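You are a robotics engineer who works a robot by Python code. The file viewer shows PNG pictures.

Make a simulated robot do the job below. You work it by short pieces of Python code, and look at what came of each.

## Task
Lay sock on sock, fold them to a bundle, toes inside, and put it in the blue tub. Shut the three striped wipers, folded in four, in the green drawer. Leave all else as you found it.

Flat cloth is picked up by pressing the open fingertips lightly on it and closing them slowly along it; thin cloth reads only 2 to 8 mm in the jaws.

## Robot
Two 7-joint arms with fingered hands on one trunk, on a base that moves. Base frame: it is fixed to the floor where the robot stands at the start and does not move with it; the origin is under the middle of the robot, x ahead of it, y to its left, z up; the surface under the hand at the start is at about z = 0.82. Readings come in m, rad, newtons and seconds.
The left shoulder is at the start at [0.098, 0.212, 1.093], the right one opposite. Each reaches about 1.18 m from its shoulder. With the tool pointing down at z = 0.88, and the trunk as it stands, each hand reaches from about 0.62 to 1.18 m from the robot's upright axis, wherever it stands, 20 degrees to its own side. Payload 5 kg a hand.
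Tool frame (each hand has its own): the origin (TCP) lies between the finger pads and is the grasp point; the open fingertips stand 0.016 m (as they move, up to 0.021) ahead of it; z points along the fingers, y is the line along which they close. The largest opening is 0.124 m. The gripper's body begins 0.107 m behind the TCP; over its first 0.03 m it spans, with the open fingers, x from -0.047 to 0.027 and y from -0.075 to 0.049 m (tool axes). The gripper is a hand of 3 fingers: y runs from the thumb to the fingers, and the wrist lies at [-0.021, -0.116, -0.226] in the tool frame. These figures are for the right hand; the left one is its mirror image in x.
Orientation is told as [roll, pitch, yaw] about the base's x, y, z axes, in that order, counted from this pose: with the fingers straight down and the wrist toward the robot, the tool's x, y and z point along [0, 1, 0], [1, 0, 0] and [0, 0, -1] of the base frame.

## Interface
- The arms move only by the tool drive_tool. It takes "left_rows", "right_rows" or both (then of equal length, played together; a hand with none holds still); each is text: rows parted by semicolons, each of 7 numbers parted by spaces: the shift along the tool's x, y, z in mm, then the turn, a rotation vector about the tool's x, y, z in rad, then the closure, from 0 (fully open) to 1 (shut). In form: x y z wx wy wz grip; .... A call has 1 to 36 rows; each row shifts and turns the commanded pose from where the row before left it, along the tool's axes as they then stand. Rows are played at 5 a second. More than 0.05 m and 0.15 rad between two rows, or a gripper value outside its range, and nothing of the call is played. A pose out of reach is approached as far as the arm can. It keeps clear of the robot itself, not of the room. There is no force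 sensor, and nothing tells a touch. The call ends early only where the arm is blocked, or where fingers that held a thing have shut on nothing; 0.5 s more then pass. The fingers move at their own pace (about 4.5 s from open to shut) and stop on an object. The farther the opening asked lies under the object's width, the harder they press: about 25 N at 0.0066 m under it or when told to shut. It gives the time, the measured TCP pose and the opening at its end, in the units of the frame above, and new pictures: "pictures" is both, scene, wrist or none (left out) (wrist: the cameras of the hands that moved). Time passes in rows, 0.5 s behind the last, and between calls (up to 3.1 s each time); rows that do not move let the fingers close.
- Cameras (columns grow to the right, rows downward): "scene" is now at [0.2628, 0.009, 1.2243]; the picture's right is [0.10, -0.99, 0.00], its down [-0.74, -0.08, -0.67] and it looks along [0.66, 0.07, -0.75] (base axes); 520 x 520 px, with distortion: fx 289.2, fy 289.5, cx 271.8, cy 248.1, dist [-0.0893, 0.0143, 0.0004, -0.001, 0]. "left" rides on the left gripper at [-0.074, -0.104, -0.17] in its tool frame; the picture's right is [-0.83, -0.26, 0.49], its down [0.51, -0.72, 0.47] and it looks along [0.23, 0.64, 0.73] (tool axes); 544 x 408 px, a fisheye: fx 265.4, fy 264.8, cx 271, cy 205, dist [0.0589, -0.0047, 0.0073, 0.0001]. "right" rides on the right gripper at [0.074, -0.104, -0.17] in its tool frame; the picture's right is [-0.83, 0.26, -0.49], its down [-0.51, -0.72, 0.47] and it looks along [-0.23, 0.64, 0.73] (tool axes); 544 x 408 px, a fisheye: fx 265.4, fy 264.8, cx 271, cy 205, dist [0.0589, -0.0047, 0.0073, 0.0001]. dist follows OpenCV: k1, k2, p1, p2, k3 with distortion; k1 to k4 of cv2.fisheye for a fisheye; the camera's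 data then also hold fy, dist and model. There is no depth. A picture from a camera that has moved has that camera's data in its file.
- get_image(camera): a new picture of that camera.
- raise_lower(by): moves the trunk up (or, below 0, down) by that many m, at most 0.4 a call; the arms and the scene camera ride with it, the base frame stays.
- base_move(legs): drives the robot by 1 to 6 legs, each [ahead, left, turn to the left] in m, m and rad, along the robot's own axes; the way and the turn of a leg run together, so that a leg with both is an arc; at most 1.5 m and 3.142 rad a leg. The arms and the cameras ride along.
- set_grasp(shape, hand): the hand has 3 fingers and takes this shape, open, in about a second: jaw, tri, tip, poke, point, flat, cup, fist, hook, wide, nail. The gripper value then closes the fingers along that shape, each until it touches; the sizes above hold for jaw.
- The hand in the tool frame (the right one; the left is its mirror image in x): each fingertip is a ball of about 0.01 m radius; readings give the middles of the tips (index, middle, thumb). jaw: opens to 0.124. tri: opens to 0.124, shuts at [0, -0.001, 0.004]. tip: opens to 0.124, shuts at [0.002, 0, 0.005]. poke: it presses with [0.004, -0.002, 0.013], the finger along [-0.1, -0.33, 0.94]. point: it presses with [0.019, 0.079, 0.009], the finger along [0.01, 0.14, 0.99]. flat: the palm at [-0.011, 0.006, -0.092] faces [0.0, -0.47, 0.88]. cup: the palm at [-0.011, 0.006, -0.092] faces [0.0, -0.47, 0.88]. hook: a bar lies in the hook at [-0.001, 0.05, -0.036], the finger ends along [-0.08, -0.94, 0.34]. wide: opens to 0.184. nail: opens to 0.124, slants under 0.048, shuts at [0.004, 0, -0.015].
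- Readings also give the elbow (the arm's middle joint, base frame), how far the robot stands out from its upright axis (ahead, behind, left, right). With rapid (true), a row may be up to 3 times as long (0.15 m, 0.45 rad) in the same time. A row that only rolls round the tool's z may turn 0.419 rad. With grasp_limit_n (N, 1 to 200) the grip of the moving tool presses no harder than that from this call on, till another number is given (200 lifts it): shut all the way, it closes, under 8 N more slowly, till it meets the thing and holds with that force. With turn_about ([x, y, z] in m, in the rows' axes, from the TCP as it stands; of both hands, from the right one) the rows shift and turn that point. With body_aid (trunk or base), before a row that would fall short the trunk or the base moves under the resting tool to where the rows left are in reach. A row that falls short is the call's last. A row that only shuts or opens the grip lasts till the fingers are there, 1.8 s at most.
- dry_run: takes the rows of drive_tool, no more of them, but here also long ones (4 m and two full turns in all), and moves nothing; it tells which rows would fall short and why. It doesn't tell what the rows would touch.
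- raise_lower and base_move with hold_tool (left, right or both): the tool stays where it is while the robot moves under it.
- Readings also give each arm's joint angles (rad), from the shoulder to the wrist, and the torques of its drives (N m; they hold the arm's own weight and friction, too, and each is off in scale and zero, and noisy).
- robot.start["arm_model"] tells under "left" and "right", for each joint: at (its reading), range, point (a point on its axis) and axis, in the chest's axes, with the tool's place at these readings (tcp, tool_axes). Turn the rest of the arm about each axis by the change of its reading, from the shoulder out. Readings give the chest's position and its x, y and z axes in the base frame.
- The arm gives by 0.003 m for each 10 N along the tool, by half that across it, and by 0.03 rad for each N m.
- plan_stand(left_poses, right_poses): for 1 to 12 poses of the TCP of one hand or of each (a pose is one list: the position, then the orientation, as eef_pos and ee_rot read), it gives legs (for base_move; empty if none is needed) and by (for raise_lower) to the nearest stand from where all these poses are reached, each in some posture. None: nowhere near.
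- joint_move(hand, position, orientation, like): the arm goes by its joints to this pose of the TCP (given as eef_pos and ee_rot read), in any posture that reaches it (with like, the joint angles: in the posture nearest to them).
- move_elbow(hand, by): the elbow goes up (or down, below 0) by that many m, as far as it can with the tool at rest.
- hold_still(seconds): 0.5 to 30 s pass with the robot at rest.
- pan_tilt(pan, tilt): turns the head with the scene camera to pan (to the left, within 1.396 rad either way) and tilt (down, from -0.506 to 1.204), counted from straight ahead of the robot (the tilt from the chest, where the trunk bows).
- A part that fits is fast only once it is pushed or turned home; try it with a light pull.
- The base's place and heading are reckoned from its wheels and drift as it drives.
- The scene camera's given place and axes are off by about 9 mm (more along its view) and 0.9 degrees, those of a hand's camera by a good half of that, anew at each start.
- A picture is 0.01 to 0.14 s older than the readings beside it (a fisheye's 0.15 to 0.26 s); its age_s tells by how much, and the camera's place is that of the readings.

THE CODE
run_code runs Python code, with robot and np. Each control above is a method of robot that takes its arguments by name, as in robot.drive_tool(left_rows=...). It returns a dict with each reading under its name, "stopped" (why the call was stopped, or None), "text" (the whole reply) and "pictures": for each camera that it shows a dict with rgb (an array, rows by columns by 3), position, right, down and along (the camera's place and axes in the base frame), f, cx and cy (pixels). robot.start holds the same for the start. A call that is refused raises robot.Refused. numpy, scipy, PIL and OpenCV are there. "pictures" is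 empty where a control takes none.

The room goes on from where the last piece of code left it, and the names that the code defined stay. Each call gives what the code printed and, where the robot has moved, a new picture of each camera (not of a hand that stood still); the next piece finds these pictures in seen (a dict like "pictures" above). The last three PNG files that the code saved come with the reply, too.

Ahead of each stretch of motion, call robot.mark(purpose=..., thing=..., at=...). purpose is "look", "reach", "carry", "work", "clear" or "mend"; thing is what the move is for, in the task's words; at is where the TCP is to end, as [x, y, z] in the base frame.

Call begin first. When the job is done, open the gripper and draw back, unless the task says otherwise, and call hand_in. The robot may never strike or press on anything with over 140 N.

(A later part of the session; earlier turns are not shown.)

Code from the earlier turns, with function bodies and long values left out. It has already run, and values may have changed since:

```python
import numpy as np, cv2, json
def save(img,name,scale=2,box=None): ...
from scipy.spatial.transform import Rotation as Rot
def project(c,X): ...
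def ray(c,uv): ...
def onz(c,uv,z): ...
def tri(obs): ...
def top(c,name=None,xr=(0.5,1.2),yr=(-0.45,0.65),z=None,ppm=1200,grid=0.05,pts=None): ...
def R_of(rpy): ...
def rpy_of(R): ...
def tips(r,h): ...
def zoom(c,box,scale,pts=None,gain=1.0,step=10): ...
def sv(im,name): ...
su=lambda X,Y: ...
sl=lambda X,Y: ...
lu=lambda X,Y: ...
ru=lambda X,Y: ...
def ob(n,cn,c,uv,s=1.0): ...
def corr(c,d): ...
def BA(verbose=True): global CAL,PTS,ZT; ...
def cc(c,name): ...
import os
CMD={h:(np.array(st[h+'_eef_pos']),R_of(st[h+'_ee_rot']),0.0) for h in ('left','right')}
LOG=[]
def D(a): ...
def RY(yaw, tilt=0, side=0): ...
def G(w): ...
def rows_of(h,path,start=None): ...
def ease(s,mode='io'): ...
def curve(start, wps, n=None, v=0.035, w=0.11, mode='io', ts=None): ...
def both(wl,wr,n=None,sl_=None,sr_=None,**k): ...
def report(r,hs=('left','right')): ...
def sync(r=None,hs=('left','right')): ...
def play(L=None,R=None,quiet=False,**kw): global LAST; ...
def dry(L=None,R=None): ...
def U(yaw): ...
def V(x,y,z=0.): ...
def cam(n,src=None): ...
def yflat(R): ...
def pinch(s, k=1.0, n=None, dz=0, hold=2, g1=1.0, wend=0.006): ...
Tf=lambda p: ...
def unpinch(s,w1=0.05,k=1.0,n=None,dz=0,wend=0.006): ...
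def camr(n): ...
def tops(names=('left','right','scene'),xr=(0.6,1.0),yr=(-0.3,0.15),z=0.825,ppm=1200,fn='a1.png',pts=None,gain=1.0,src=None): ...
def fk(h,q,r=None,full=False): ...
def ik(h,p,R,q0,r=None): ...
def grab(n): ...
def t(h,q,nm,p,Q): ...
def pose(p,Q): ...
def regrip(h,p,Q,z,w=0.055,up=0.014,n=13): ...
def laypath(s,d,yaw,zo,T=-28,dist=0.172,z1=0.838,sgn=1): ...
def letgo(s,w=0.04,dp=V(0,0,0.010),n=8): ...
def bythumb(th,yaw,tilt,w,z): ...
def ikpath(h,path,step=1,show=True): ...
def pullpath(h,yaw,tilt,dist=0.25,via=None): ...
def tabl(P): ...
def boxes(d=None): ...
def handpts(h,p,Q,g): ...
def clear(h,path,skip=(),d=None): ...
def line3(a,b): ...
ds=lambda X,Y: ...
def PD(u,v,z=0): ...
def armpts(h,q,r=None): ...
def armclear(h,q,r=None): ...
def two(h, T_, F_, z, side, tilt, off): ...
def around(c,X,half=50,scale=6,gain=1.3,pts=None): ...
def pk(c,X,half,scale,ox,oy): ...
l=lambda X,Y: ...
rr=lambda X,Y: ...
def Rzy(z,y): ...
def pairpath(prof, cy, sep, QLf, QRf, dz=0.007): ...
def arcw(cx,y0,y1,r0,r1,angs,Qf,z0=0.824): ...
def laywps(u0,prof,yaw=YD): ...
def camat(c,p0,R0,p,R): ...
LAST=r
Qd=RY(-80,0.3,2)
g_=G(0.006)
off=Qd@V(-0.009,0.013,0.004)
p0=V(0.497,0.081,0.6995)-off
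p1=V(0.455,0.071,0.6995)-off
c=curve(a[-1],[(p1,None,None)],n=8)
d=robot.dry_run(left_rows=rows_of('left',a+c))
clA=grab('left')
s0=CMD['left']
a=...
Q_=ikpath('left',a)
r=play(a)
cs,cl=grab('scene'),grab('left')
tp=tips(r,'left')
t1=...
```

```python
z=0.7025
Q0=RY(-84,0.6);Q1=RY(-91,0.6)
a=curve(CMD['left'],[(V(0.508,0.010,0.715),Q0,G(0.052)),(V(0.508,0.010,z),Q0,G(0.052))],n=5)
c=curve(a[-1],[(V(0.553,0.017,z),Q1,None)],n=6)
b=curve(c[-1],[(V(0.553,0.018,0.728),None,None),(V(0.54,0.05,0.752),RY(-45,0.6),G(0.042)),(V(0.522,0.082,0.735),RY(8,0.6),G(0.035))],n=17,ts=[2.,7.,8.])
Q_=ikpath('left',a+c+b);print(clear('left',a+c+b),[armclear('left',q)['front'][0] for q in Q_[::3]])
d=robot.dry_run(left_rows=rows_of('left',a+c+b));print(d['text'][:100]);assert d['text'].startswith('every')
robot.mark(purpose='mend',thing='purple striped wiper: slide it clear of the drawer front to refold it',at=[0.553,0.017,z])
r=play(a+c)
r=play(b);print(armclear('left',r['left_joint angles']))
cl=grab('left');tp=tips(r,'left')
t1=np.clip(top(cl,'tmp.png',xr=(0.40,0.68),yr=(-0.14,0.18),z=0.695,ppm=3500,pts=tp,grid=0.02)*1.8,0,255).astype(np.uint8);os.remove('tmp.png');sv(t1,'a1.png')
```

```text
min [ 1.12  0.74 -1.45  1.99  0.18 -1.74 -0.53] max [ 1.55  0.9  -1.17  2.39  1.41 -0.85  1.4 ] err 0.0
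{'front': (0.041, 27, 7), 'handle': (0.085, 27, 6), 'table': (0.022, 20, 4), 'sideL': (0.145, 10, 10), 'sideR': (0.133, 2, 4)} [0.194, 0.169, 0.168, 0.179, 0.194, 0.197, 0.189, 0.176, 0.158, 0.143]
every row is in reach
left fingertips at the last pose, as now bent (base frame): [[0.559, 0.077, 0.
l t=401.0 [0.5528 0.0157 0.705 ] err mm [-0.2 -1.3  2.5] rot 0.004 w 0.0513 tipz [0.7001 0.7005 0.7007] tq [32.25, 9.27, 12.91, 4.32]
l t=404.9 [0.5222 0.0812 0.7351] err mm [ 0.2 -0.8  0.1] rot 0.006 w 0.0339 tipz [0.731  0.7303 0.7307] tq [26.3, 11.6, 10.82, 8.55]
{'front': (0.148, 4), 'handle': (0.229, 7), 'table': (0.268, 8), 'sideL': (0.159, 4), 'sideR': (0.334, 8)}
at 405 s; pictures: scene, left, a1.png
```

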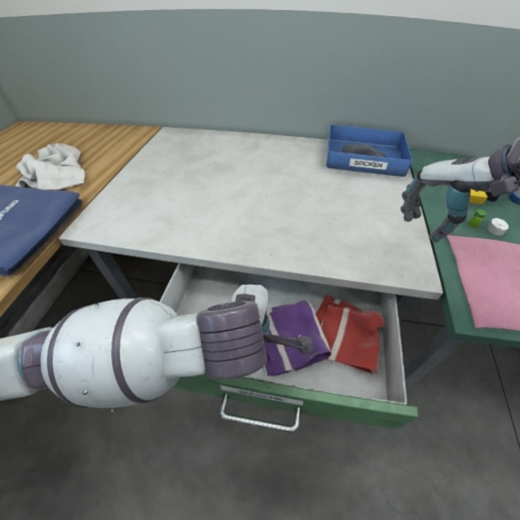

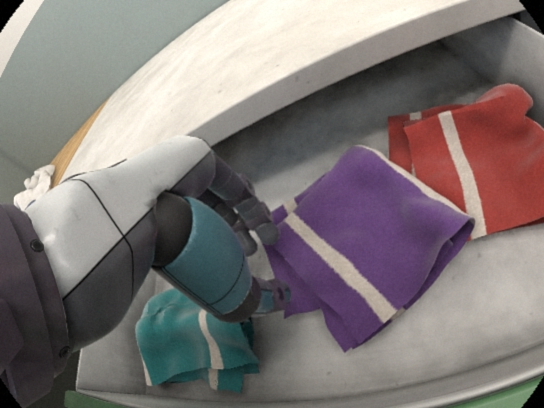

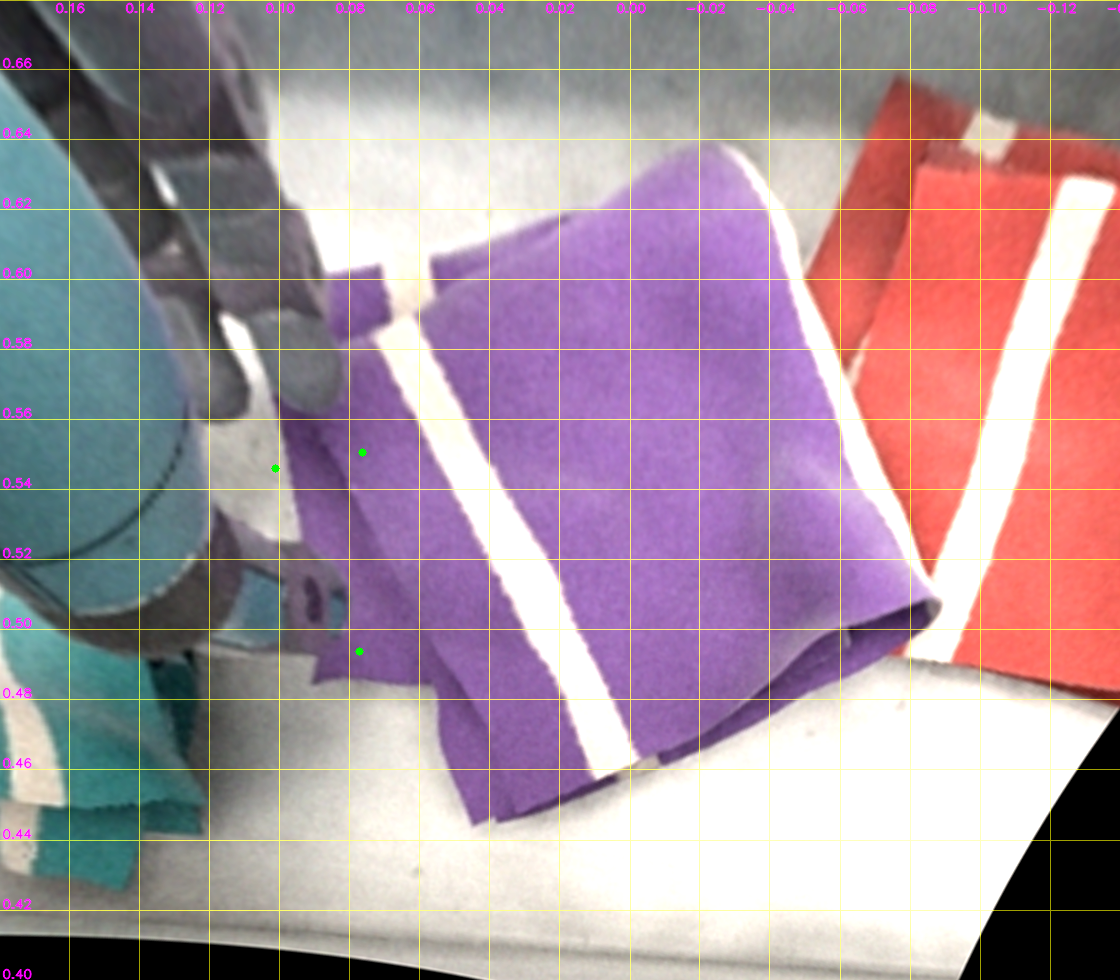

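```python
s1=two('left',V(0.4945,0.0805),V(0.547,0.0935),0.6995,5,2.5,-0.008);print(np.degrees(rpy_of(s1[1])),(1-s1[2])*.124,handpts('left',*s1)[0][:3].round(4))
a=curve(CMD['left'],[(s1[0]+V(0,0,0.016),s1[1],s1[2]),s1],n=6,ts=[3.,2.])
c=pinch(s1,k=-0.2,n=8,hold=3)
c=[(p,Rot.from_rotvec(-U(22+90)*D(2.5*min(1,(i+1)/8))).as_matrix()@Q,g) for i,(p,Q,g) in enumerate(c)]
print(np.degrees(rpy_of(c[-1][1])))
Q_=ikpath('left',a+c);print(clear('left',a+c),armclear('left',Q_[-1]))
d=robot.dry_run(left_rows=rows_of('left',a+c));print(d['text'][:100]);assert d['text'].startswith('every') and armclear('left',Q_[-1])['front'][0]>0.105
robot.mark(purpose='mend',thing='purple striped wiper: take a corner to refold it',at=list(map(float,s1[0].round(3))))
r=play(a);e=r['left_eef_pos'][2]-s1[0][2];print(tips(r,'left'));clA=grab('left')
assert 0.002<e<0.009
r=play(c);print(tips(r,'left'));cl=grab('left')
sv(np.hstack([zoom(clA,(220,170,400,340),5,gain=1.9),zoom(cl,(220,170,400,340),5,gain=1.9)]),'a1.png')
```

```text
[ 5.     -2.5    22.4138] 0.032490653389167005 [[0.5469 0.0929 0.6949]
 [0.5374 0.1159 0.6971]
 [0.495  0.081  0.6954]]
[ 4.9819 -4.9999 22.415 ]
  min [ 1.13  0.65 -1.3   2.29  0.01 -1.98  1.47] max [ 1.17  0.74 -1.23  2.37  0.17 -1.78  1.59] err 0.0
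{'front': (0.038, 16, 8), 'handle': (0.069, 12, 7), 'table': (0.038, 0, 4), 'sideL': (0.144, 5, 4), 'sideR': (0.154, 16, 11)} {'front': (0.11, 4), 'handle': (0.179, 6), 'table': (0.254, 8), 'sideL': (0.121, 3), 'sideR': (0.27, 8)}
every row is in reach
left fingertips at the last pose, as now bent (base frame): [[0.546, 0.092, 0.
l t=406.6 [0.5191 0.0888 0.7049] err mm [-0.1 -1.9  5.4] rot 0.008 w 0.0331 tipz [0.7003 0.7034 0.7008] tq [20.31, 10.94, 6.35, 5.31]
[[0.547  0.0908 0.7003]
 [0.5376 0.1137 0.7034]
 [0.4951 0.0797 0.7008]]
l t=409.3 [0.5177 0.0884 0.7028] err mm [ 0.9 -1.3  3.3] rot 0.007 w 0.0032 tipz [0.6988 0.7031 0.7036] tq [20.75, 10.01, 7.82, 6.9]
[[0.5277 0.0837 0.6988]
 [0.5184 0.1055 0.7031]
 [0.5159 0.0906 0.7036]]
at 409 s; pictures: scene, left, a1.png
```

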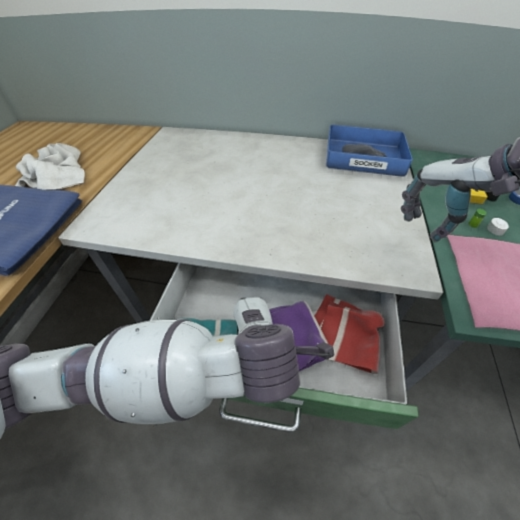

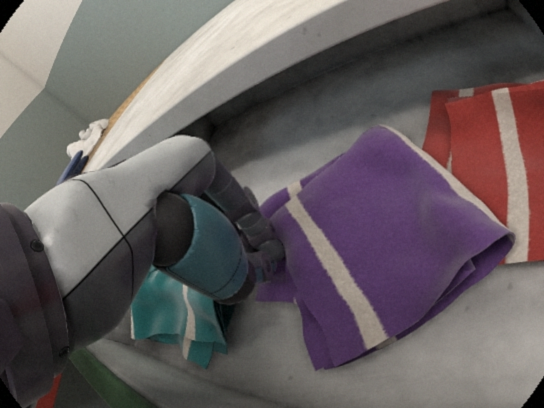

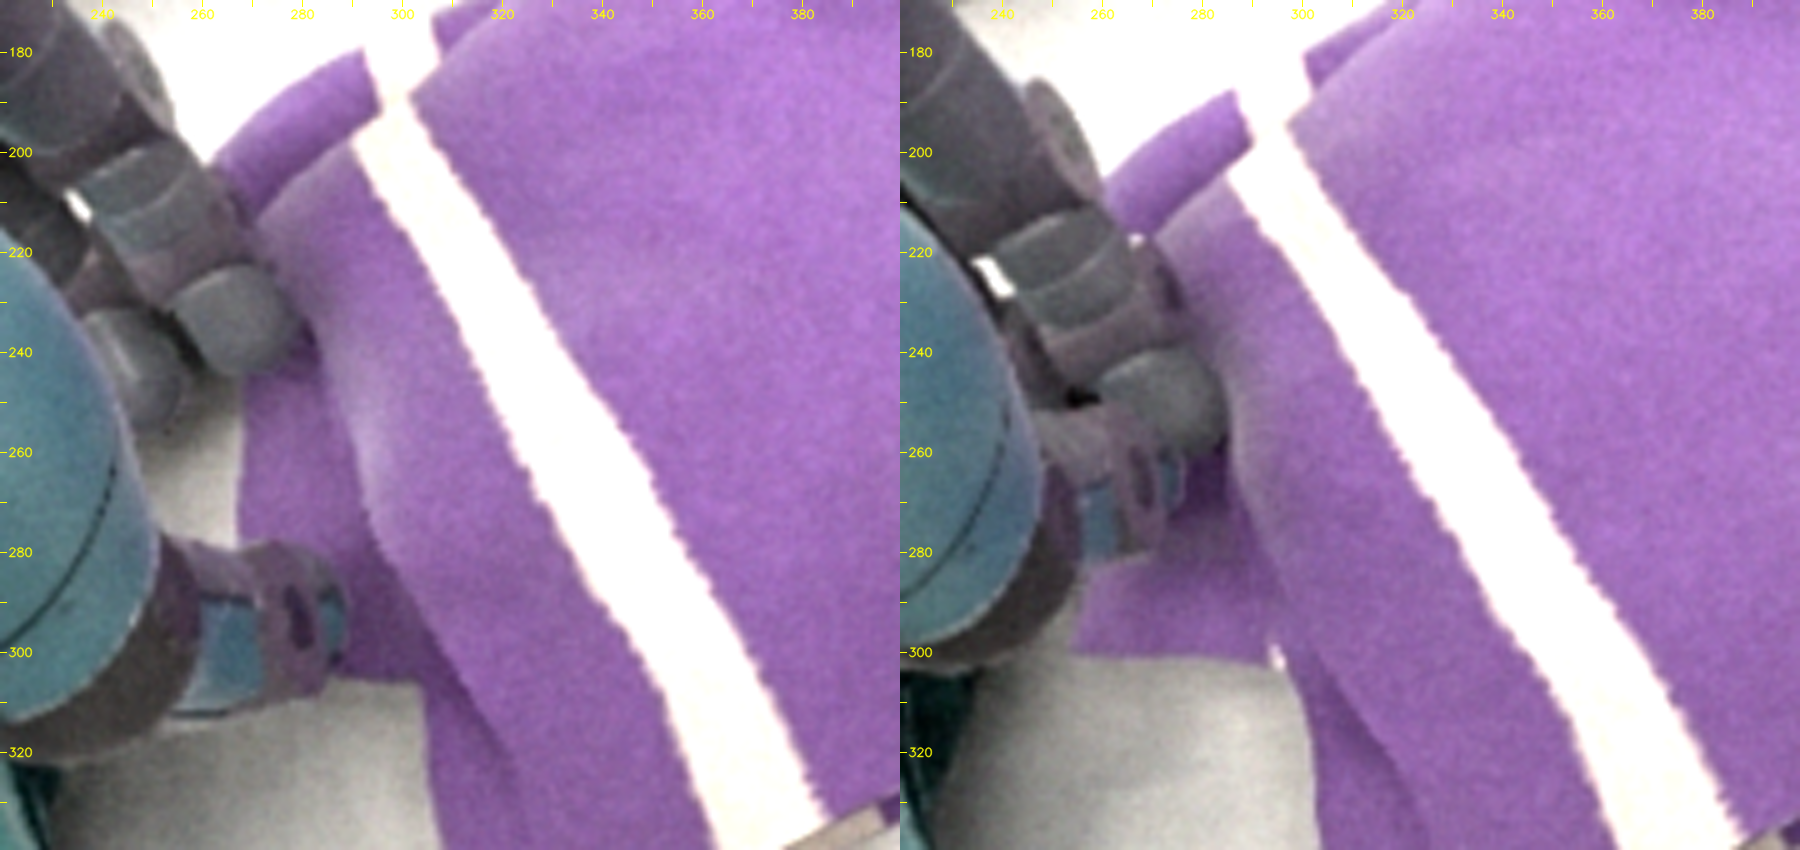

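```python
ims=[np.clip(top(c,'tmp.png',xr=(0.42,0.66),yr=(-0.10,0.14),z=0.695,ppm=3600,grid=0.02)*1.8,0,255).astype(np.uint8) for c in (clA,cl)];os.remove('tmp.png');sv(np.hstack(ims),'a1.png')
print(LAST['left_fingertips'],LOG[-2]['left_fingertips'])
```

```text
[[-0.0085, 0.0071, 0.004], [0.0155, 0.0072, 0.0016], [0.0028, -0.0007, -0.0006]] [[-0.0092, 0.0264, 0.0048], [0.0157, 0.0265, 0.0038], [0.0005, -0.0258, 0.0032]]
at 409 s; pictures: a1.png
```

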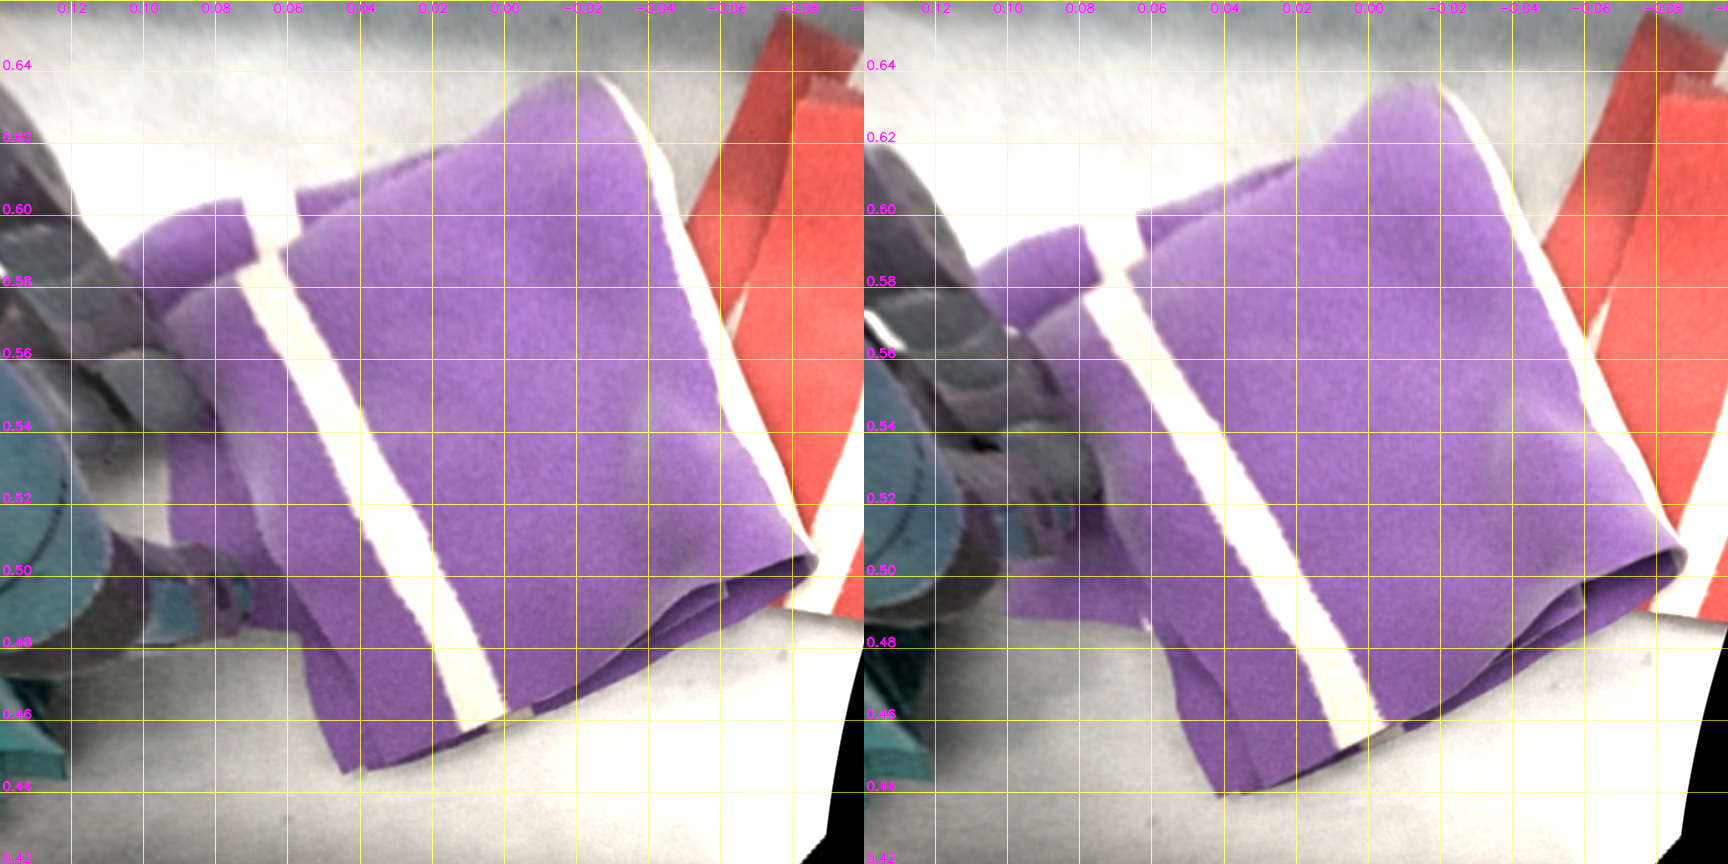

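```python
s0=CMD['left']
a=curve(s0,[(s0[0]+V(0,0,0.036),RY(18,2,3),None)],n=5)
r=play(a);cl=grab('left');print(r['left_fingertips'])
sv(zoom(cl,(200,150,420,380),5,gain=1.9),'a1.png')
```

```text
STOPPED: stopped in row 5 (left hand): the held thing left the tool; the commanded pose is now the measured one
l t=410.9 [0.5175 0.0888 0.735 ] err mm [ 0.7 -0.9 -0.5] rot 0.005 w 0.0 tipz [0.7296 0.7312 0.7313] tq [25.26, 8.9, 11.27, 7.89]
time: 410.9
left_eef_pos: [0.5175, 0.0888, 0.735]
left_ee_rot: [0.051, -0.035, 0.319]
left_gripper_width: 0.0
left_shape: jaw
left_fingertips: [[-0.0093, 0.0063, 0.0052], [0.0149, 0.0053, 0.0048], [0.0011, -0.0071, 0.0035]]
left_joint angles: [1.164, 0.682, -1.232, 2.365, 0.129, -1.932, 1.539]
left_joint torques: [25.26, 8.9, 11.27, 7.89, -1.48, 0.2, 0.18]
left_elbow: [0.321, 0.4869, 0.8719]
right_eef_pos: [0.6894, -0.24, 0.9306]
right_ee_rot: [0.005, 0.0, 0.558]
right_gripper_width: 0.0447
right_shape: jaw
right_fingertips: [[0.0086, 0.032, 0.0048], [-0.0161, 0.0329, 0.0055], [-0.0002, -0.033
Traceback (most recent call last):
  File "code185", line 3, in <module>
    r=play(a);cl=grab('left');print(r['left_fingertips'])
  File "code6", line 64, in play
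    print(r['text'][:600]); sync(r,hs); raise RuntimeError('stopped')
                                        ^^^^^^^^^^^^^^^^^^^^^^^^^^^^^
RuntimeError: stopped
at 411 s; pictures: scene, left
```

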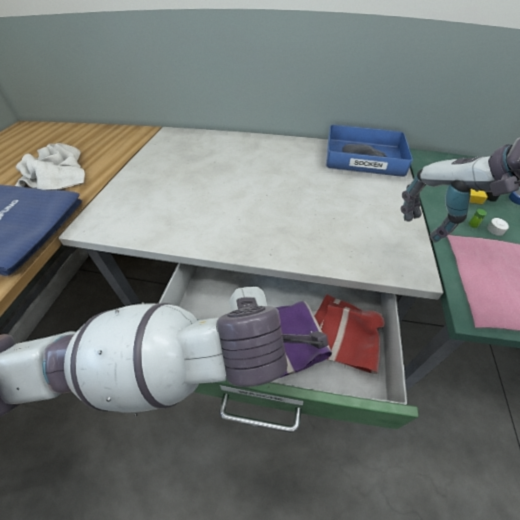

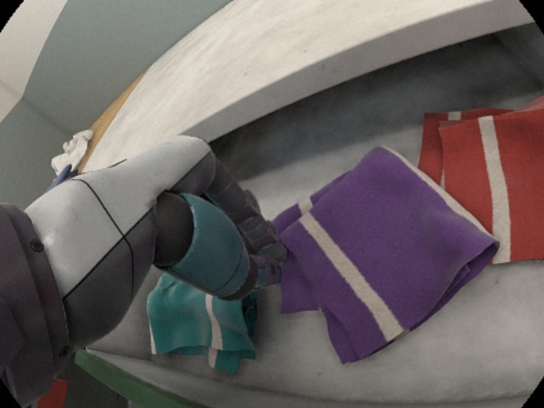

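```python
cl=grab('left');tp=tips(LAST,'left')
t1=np.clip(top(cl,'tmp.png',xr=(0.40,0.68),yr=(-0.14,0.18),z=0.695,ppm=3500,pts=tp,grid=0.02)*1.8,0,255).astype(np.uint8);os.remove('tmp.png');sv(t1,'a1.png')
sv(zoom(cl,(200,150,420,380),5,gain=1.9),'a2.png')
for r in LOG:
    if 'left_fingertips' in r and (r['left_eef_pos'][2]<0.835 and r['left_eef_pos'][0]>0.63) and r['time']<250: print(r['time'],r['left_eef_pos'],np.degrees(r['left_ee_rot']).round(1),r['left_gripper_width'],tips(r,'left')[:,2].round(4))
```

```text
6.6 [0.9964, 0.0301, 0.8332] [  0.2  -1.8 -90.2] 0.0505 [0.8285 0.8289 0.8293]
10.1 [0.9953, 0.0078, 0.8316] [  0.2  -1.9 -90.2] 0.0049 [0.8279 0.8292 0.831 ]
32.5 [0.8312, 0.0203, 0.8344] [   0.1   -3.7 -101.1] 0.0548 [0.8317 0.8314 0.8289]
35.8 [0.8275, 0.0005, 0.833] [   0.1   -3.9 -101. ] 0.0046 [0.8287 0.8298 0.8312]
81.1 [0.8351, 0.49, 0.8336] [-0.1 -1.9 -3.6] 0.0499 [0.8299 0.8298 0.8285]
88.8 [0.8354, 0.4908, 0.8314] [-0.1 -1.9 -3.6] 0.0012 [0.8266 0.8279 0.8292]
93.1 [0.8355, 0.4875, 0.8296] [ 0.  -0.5  2.1] 0.0522 [0.8252 0.8256 0.8246]
97.2 [0.8359, 0.487, 0.829] [ 0.  -0.7  2.1] 0.0209 [0.8252 0.8251 0.8268]
99.7 [0.8355, 0.4864, 0.8286] [-0.1 -0.9  2.1] 0.0064 [0.8245 0.8264 0.8275]
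101.5 [0.8355, 0.4865, 0.829] [-0.1 -0.9  2.1] 0.0043 [0.8239 0.827  0.8268]
104.5 [0.8355, 0.4867, 0.829] [-0.1 -0.9  2.1] 0.0043 [0.8239 0.827  0.8268]
156.9 [0.8198, 0.2351, 0.8308] [  0.4  -0.4 -92.7] 0.0574 [0.8257 0.8274 0.8278]
159.8 [0.8207, 0.2345, 0.8286] [  0.4  -0.9 -92.7] 0.0264 [0.8258 0.8257 0.8269]
163.1 [0.8205, 0.2347, 0.8304] [  0.4  -0.9 -92.7] 0.0101 [0.8273 0.8266 0.8292]
at 411 s; pictures: a1.png, a2.png
```

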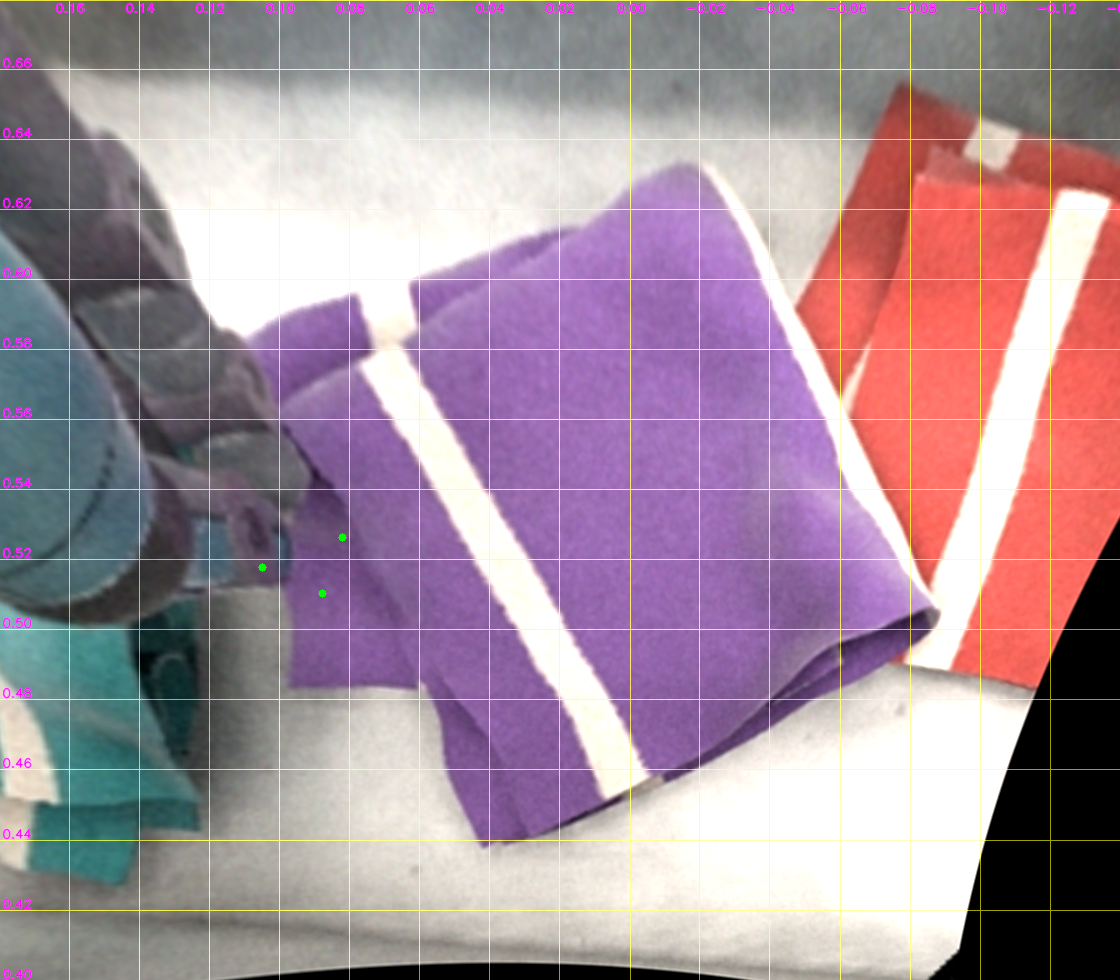

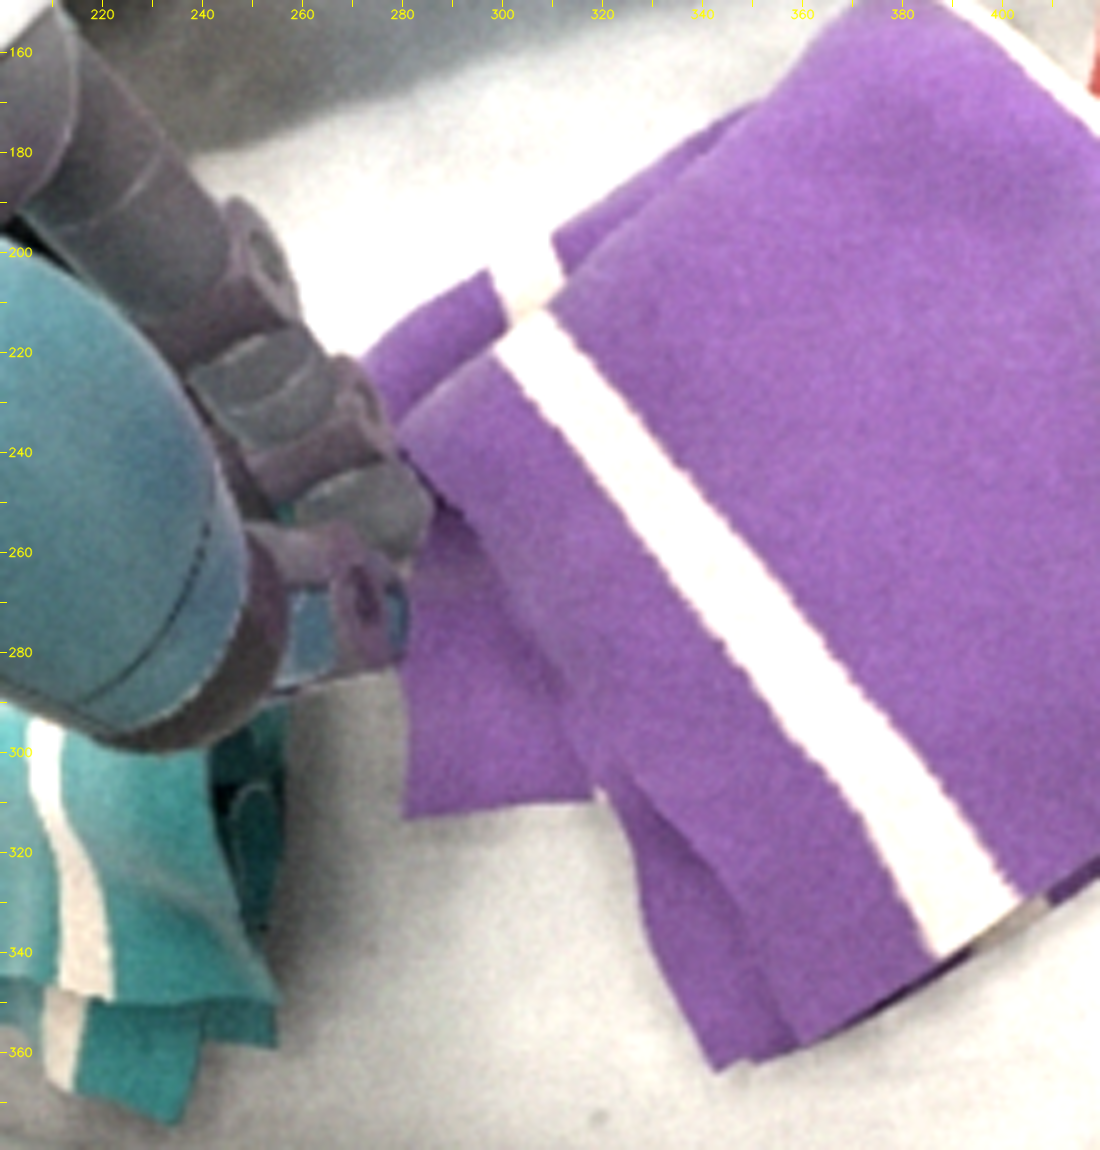

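```python
def avg(n,k=6):
    c=grab(n);c=dict(c);c['rgb']=np.mean([c['rgb'].astype(float)]+[grab(n)['rgb'] for i in range(k-1)],0).round().astype(np.uint8);return c
cl=avg('left');cr=avg('right')
g=lambda c,gam:dict(c,rgb=(255*(c['rgb']/255.)**gam).astype(np.uint8))
sv(zoom(g(cl,0.55),(195,280,285,385),10,step=5),'a1.png')
sv(cv2.resize(cr['rgb'],None,fx=2,fy=2),'a2.png')
print(onz(cl,[(250,307),(252,337),(255,350),(255,359),(234,372)],0.70))
```

```text
[[0.4911 0.1277 0.7   ]
 [0.4625 0.1236 0.7   ]
 [0.4507 0.1196 0.7   ]
 [0.4427 0.1192 0.7   ]
 [0.4297 0.1421 0.7   ]]
at 411 s; pictures: a1.png, a2.png
```

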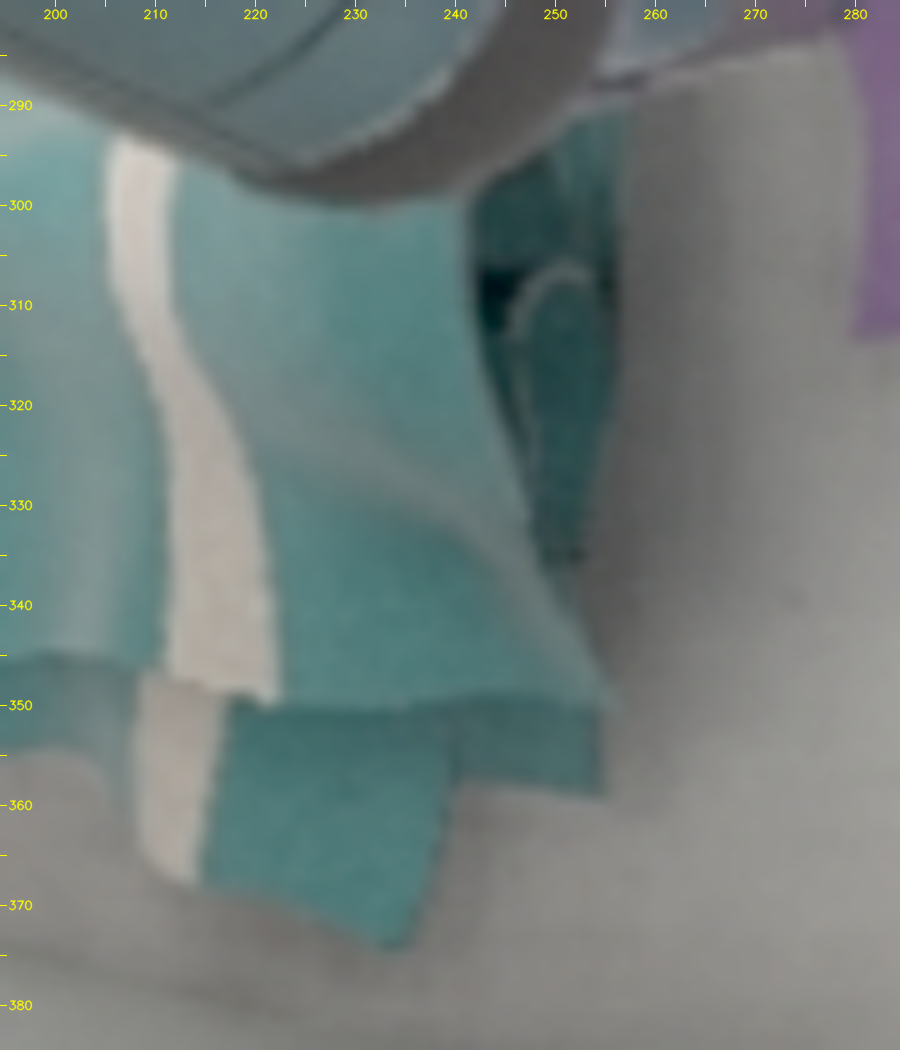

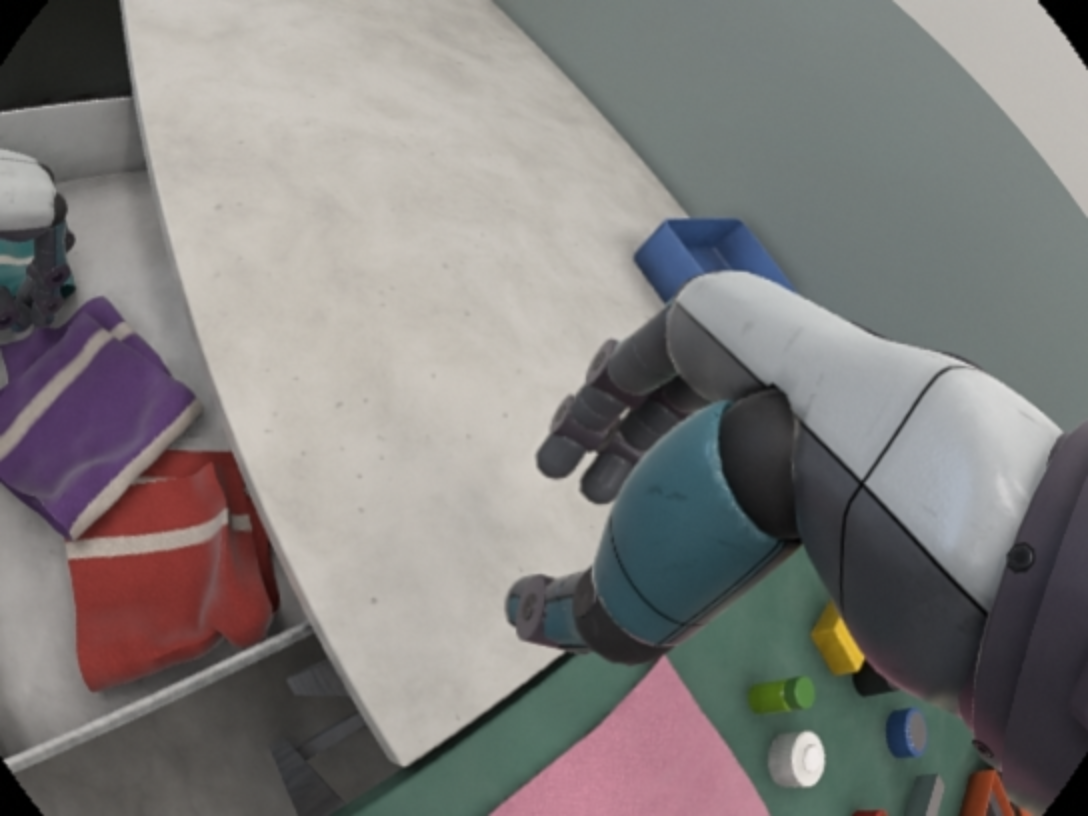

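```python
def hdist(L,R):
    o=[]
    for a,b in zip(L,R):
        A,ra=handpts('left',*a);B,rb=handpts('right',*b);o.append((np.linalg.norm(A[:,None]-B[None],axis=2)-ra[:,None]-rb[None]).min())
    return round(float(min(o)),3),int(np.argmin(o))
QRp=RY(-18,1.0);PP=V(0.532,0.018,0.7085)
wl=[(V(0.53,0.11,0.80),RY(8,-4,0),G(0.01)),(V(0.585,0.17,0.885),RY(-2,-8,-12),G(0.025)),(V(0.66,0.23,0.97),RY(-6,-4,-32),G(0.036)),(V(0.715,0.24,1.04),RY(-8,0,-48),G(0.036))]
wr=[(V(0.665,-0.19,0.925),RY(20,-1,0),G(0.048)),(V(0.585,-0.085,0.89),RY(-2,-3,0),G(0.052)),(V(0.535,-0.005,0.81),RY(-16,0,0),G(0.055)),(V(PP[0],PP[1],0.732),QRp,G(0.055))]
L_=curve(CMD['left'],wl,n=19,ts=[2.6,4.,4.,3.5]);R_=curve(CMD['right'],wr,n=19,ts=[2.5,4.2,4.,2.8])
Ql_=ikpath('left',L_);Qr_=ikpath('right',R_+[(PP,QRp,G(0.055))])
print(hdist(L_,R_),clear('left',L_),clear('right',R_+[(PP,QRp,G(0.055))]),armclear('right',Qr_[-1]),min(armclear('left',q)['front'][0] for q in Ql_))
print(handpts('right',PP,QRp,G(0.055))[0][:3].round(3))
d=robot.dry_run(left_rows=rows_of('left',L_),right_rows=rows_of('right',R_));print(d['text'][:300])
```

```text
min [ 1.18  0.7  -1.21  1.92  0.18 -1.92  0.68] max [ 1.28  1.17 -0.47  2.44  1.66 -0.99  1.52] err 0.0
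  min [ 2.    0.36 -2.11  2.09 -2.52  0.76 -2.57] max [ 2.5   1.12 -2.    2.38 -1.85  1.66 -0.78] err 0.0
(0.112, 8) {'front': (0.047, 0, 7), 'handle': (0.097, 0, 6), 'table': (0.041, 3, 4), 'sideL': (0.119, 7, 1), 'sideR': (0.201, 0, 11)} {'front': (0.051, 19, 7), 'handle': (0.081, 19, 7), 'table': (0.017, 16, 4), 'sideL': (0.167, 19, 11), 'sideR': (0.136, 5, 2)} {'front': (0.145, 8), 'handle': (0.21, 8), 'table': (0.237, 6), 'sideL': (0.294, 8), 'sideR': (0.241, 5)} 0.14
[[ 0.571  0.015  0.704]
 [ 0.563 -0.009  0.704]
 [ 0.496  0.03   0.705]]
every row is in reach
left fingertips at the last pose, as now bent (base frame): [[0.719, 0.23, 1.044], [0.72, 0.247, 1.026], [0.707, 0.24, 1.037]]
right fingertips at the last pose, as now bent (base frame): [[0.564, 0.017, 0.73], [0.558, -0.007, 0.73], [0.499, 0.029, 0.731]]
at 411 s; pictures: scene
```

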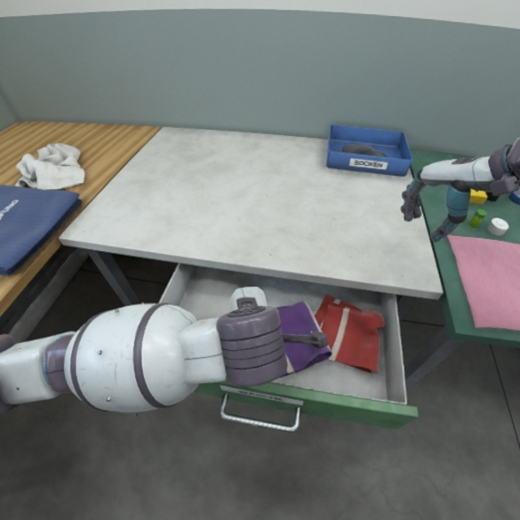

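```python
robot.mark(purpose='mend',thing='purple striped wiper: lift it out to refold it',at=list(map(float,PP.round(3))))
PP=V(0.532,0.018,0.7075)
R2=R_+curve(R_[-1],[(PP,None,None)],n=3);L2=L_+[L_[-1]]*3
r=play(L2,R2);e=r['right_eef_pos'][2]-PP[2];print(tips(r,'right'),e)
cr=grab('right');sv(zoom(cr,(130,130,400,380),4,gain=1.7),'a1.png')
```

```text
l t=415.8 [0.7142 0.2402 1.0406] err mm [-0.8  0.2  0.6] rot 0.005 w 0.0351 tipz [1.0428 1.0255 1.0378] tq [30.74, 29.61, 16.63, 3.67]
r t=415.8 [0.5312 0.0193 0.7118] err mm [-0.8  1.3  4.3] rot 0.008 w 0.0542 tipz [0.7071 0.7074 0.7083] tq [29.65, -0.46, 11.08, 7.58]
[[ 0.569   0.0156  0.7071]
 [ 0.5625 -0.0077  0.7074]
 [ 0.4948  0.0303  0.7083]] 0.0042999999999999705
at 416 s; pictures: scene, right, left, a1.png
```

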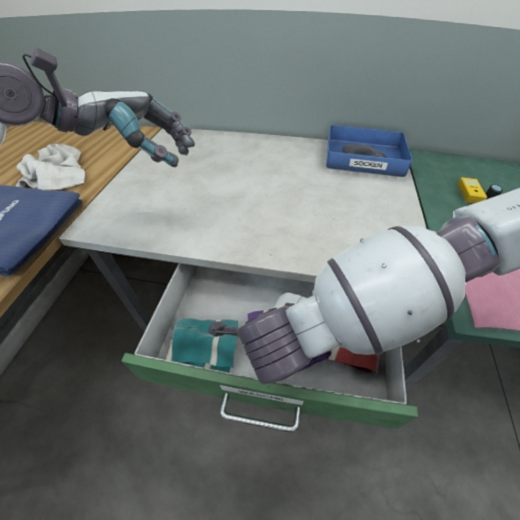

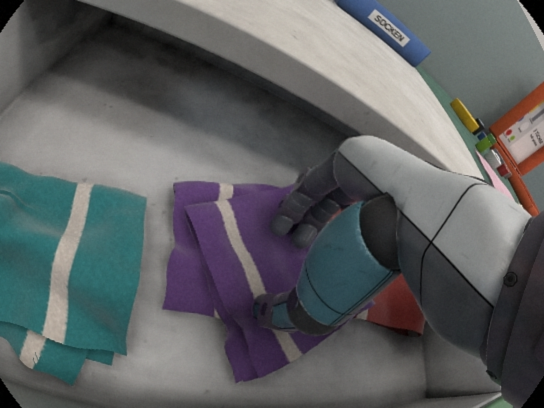

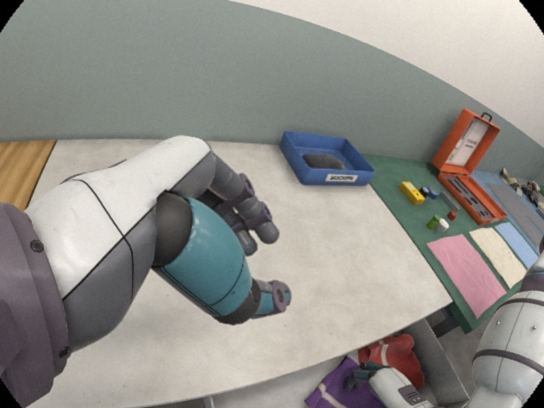

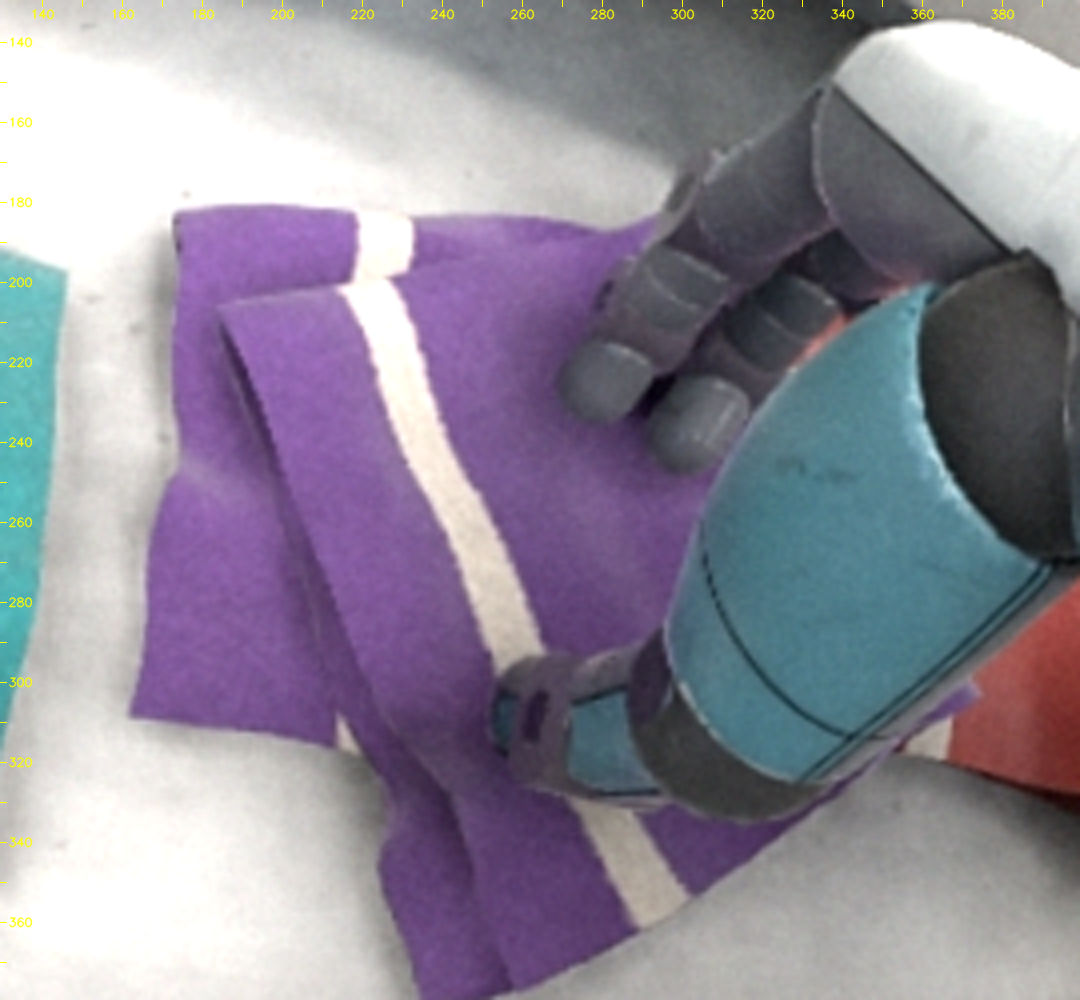

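```python
cs=grab('scene');cr=grab('right');cl=grab('left')
sv(cv2.resize(cs['rgb'],None,fx=2,fy=2,interpolation=cv2.INTER_CUBIC),'s.png')
sv(cv2.resize(cr['rgb'],None,fx=2,fy=2,interpolation=cv2.INTER_CUBIC),'r.png')
sv(cv2.resize(cl['rgb'],None,fx=2,fy=2,interpolation=cv2.INTER_CUBIC),'l.png')
```

```text
at 416 s; pictures: s.png, r.png, l.png
```

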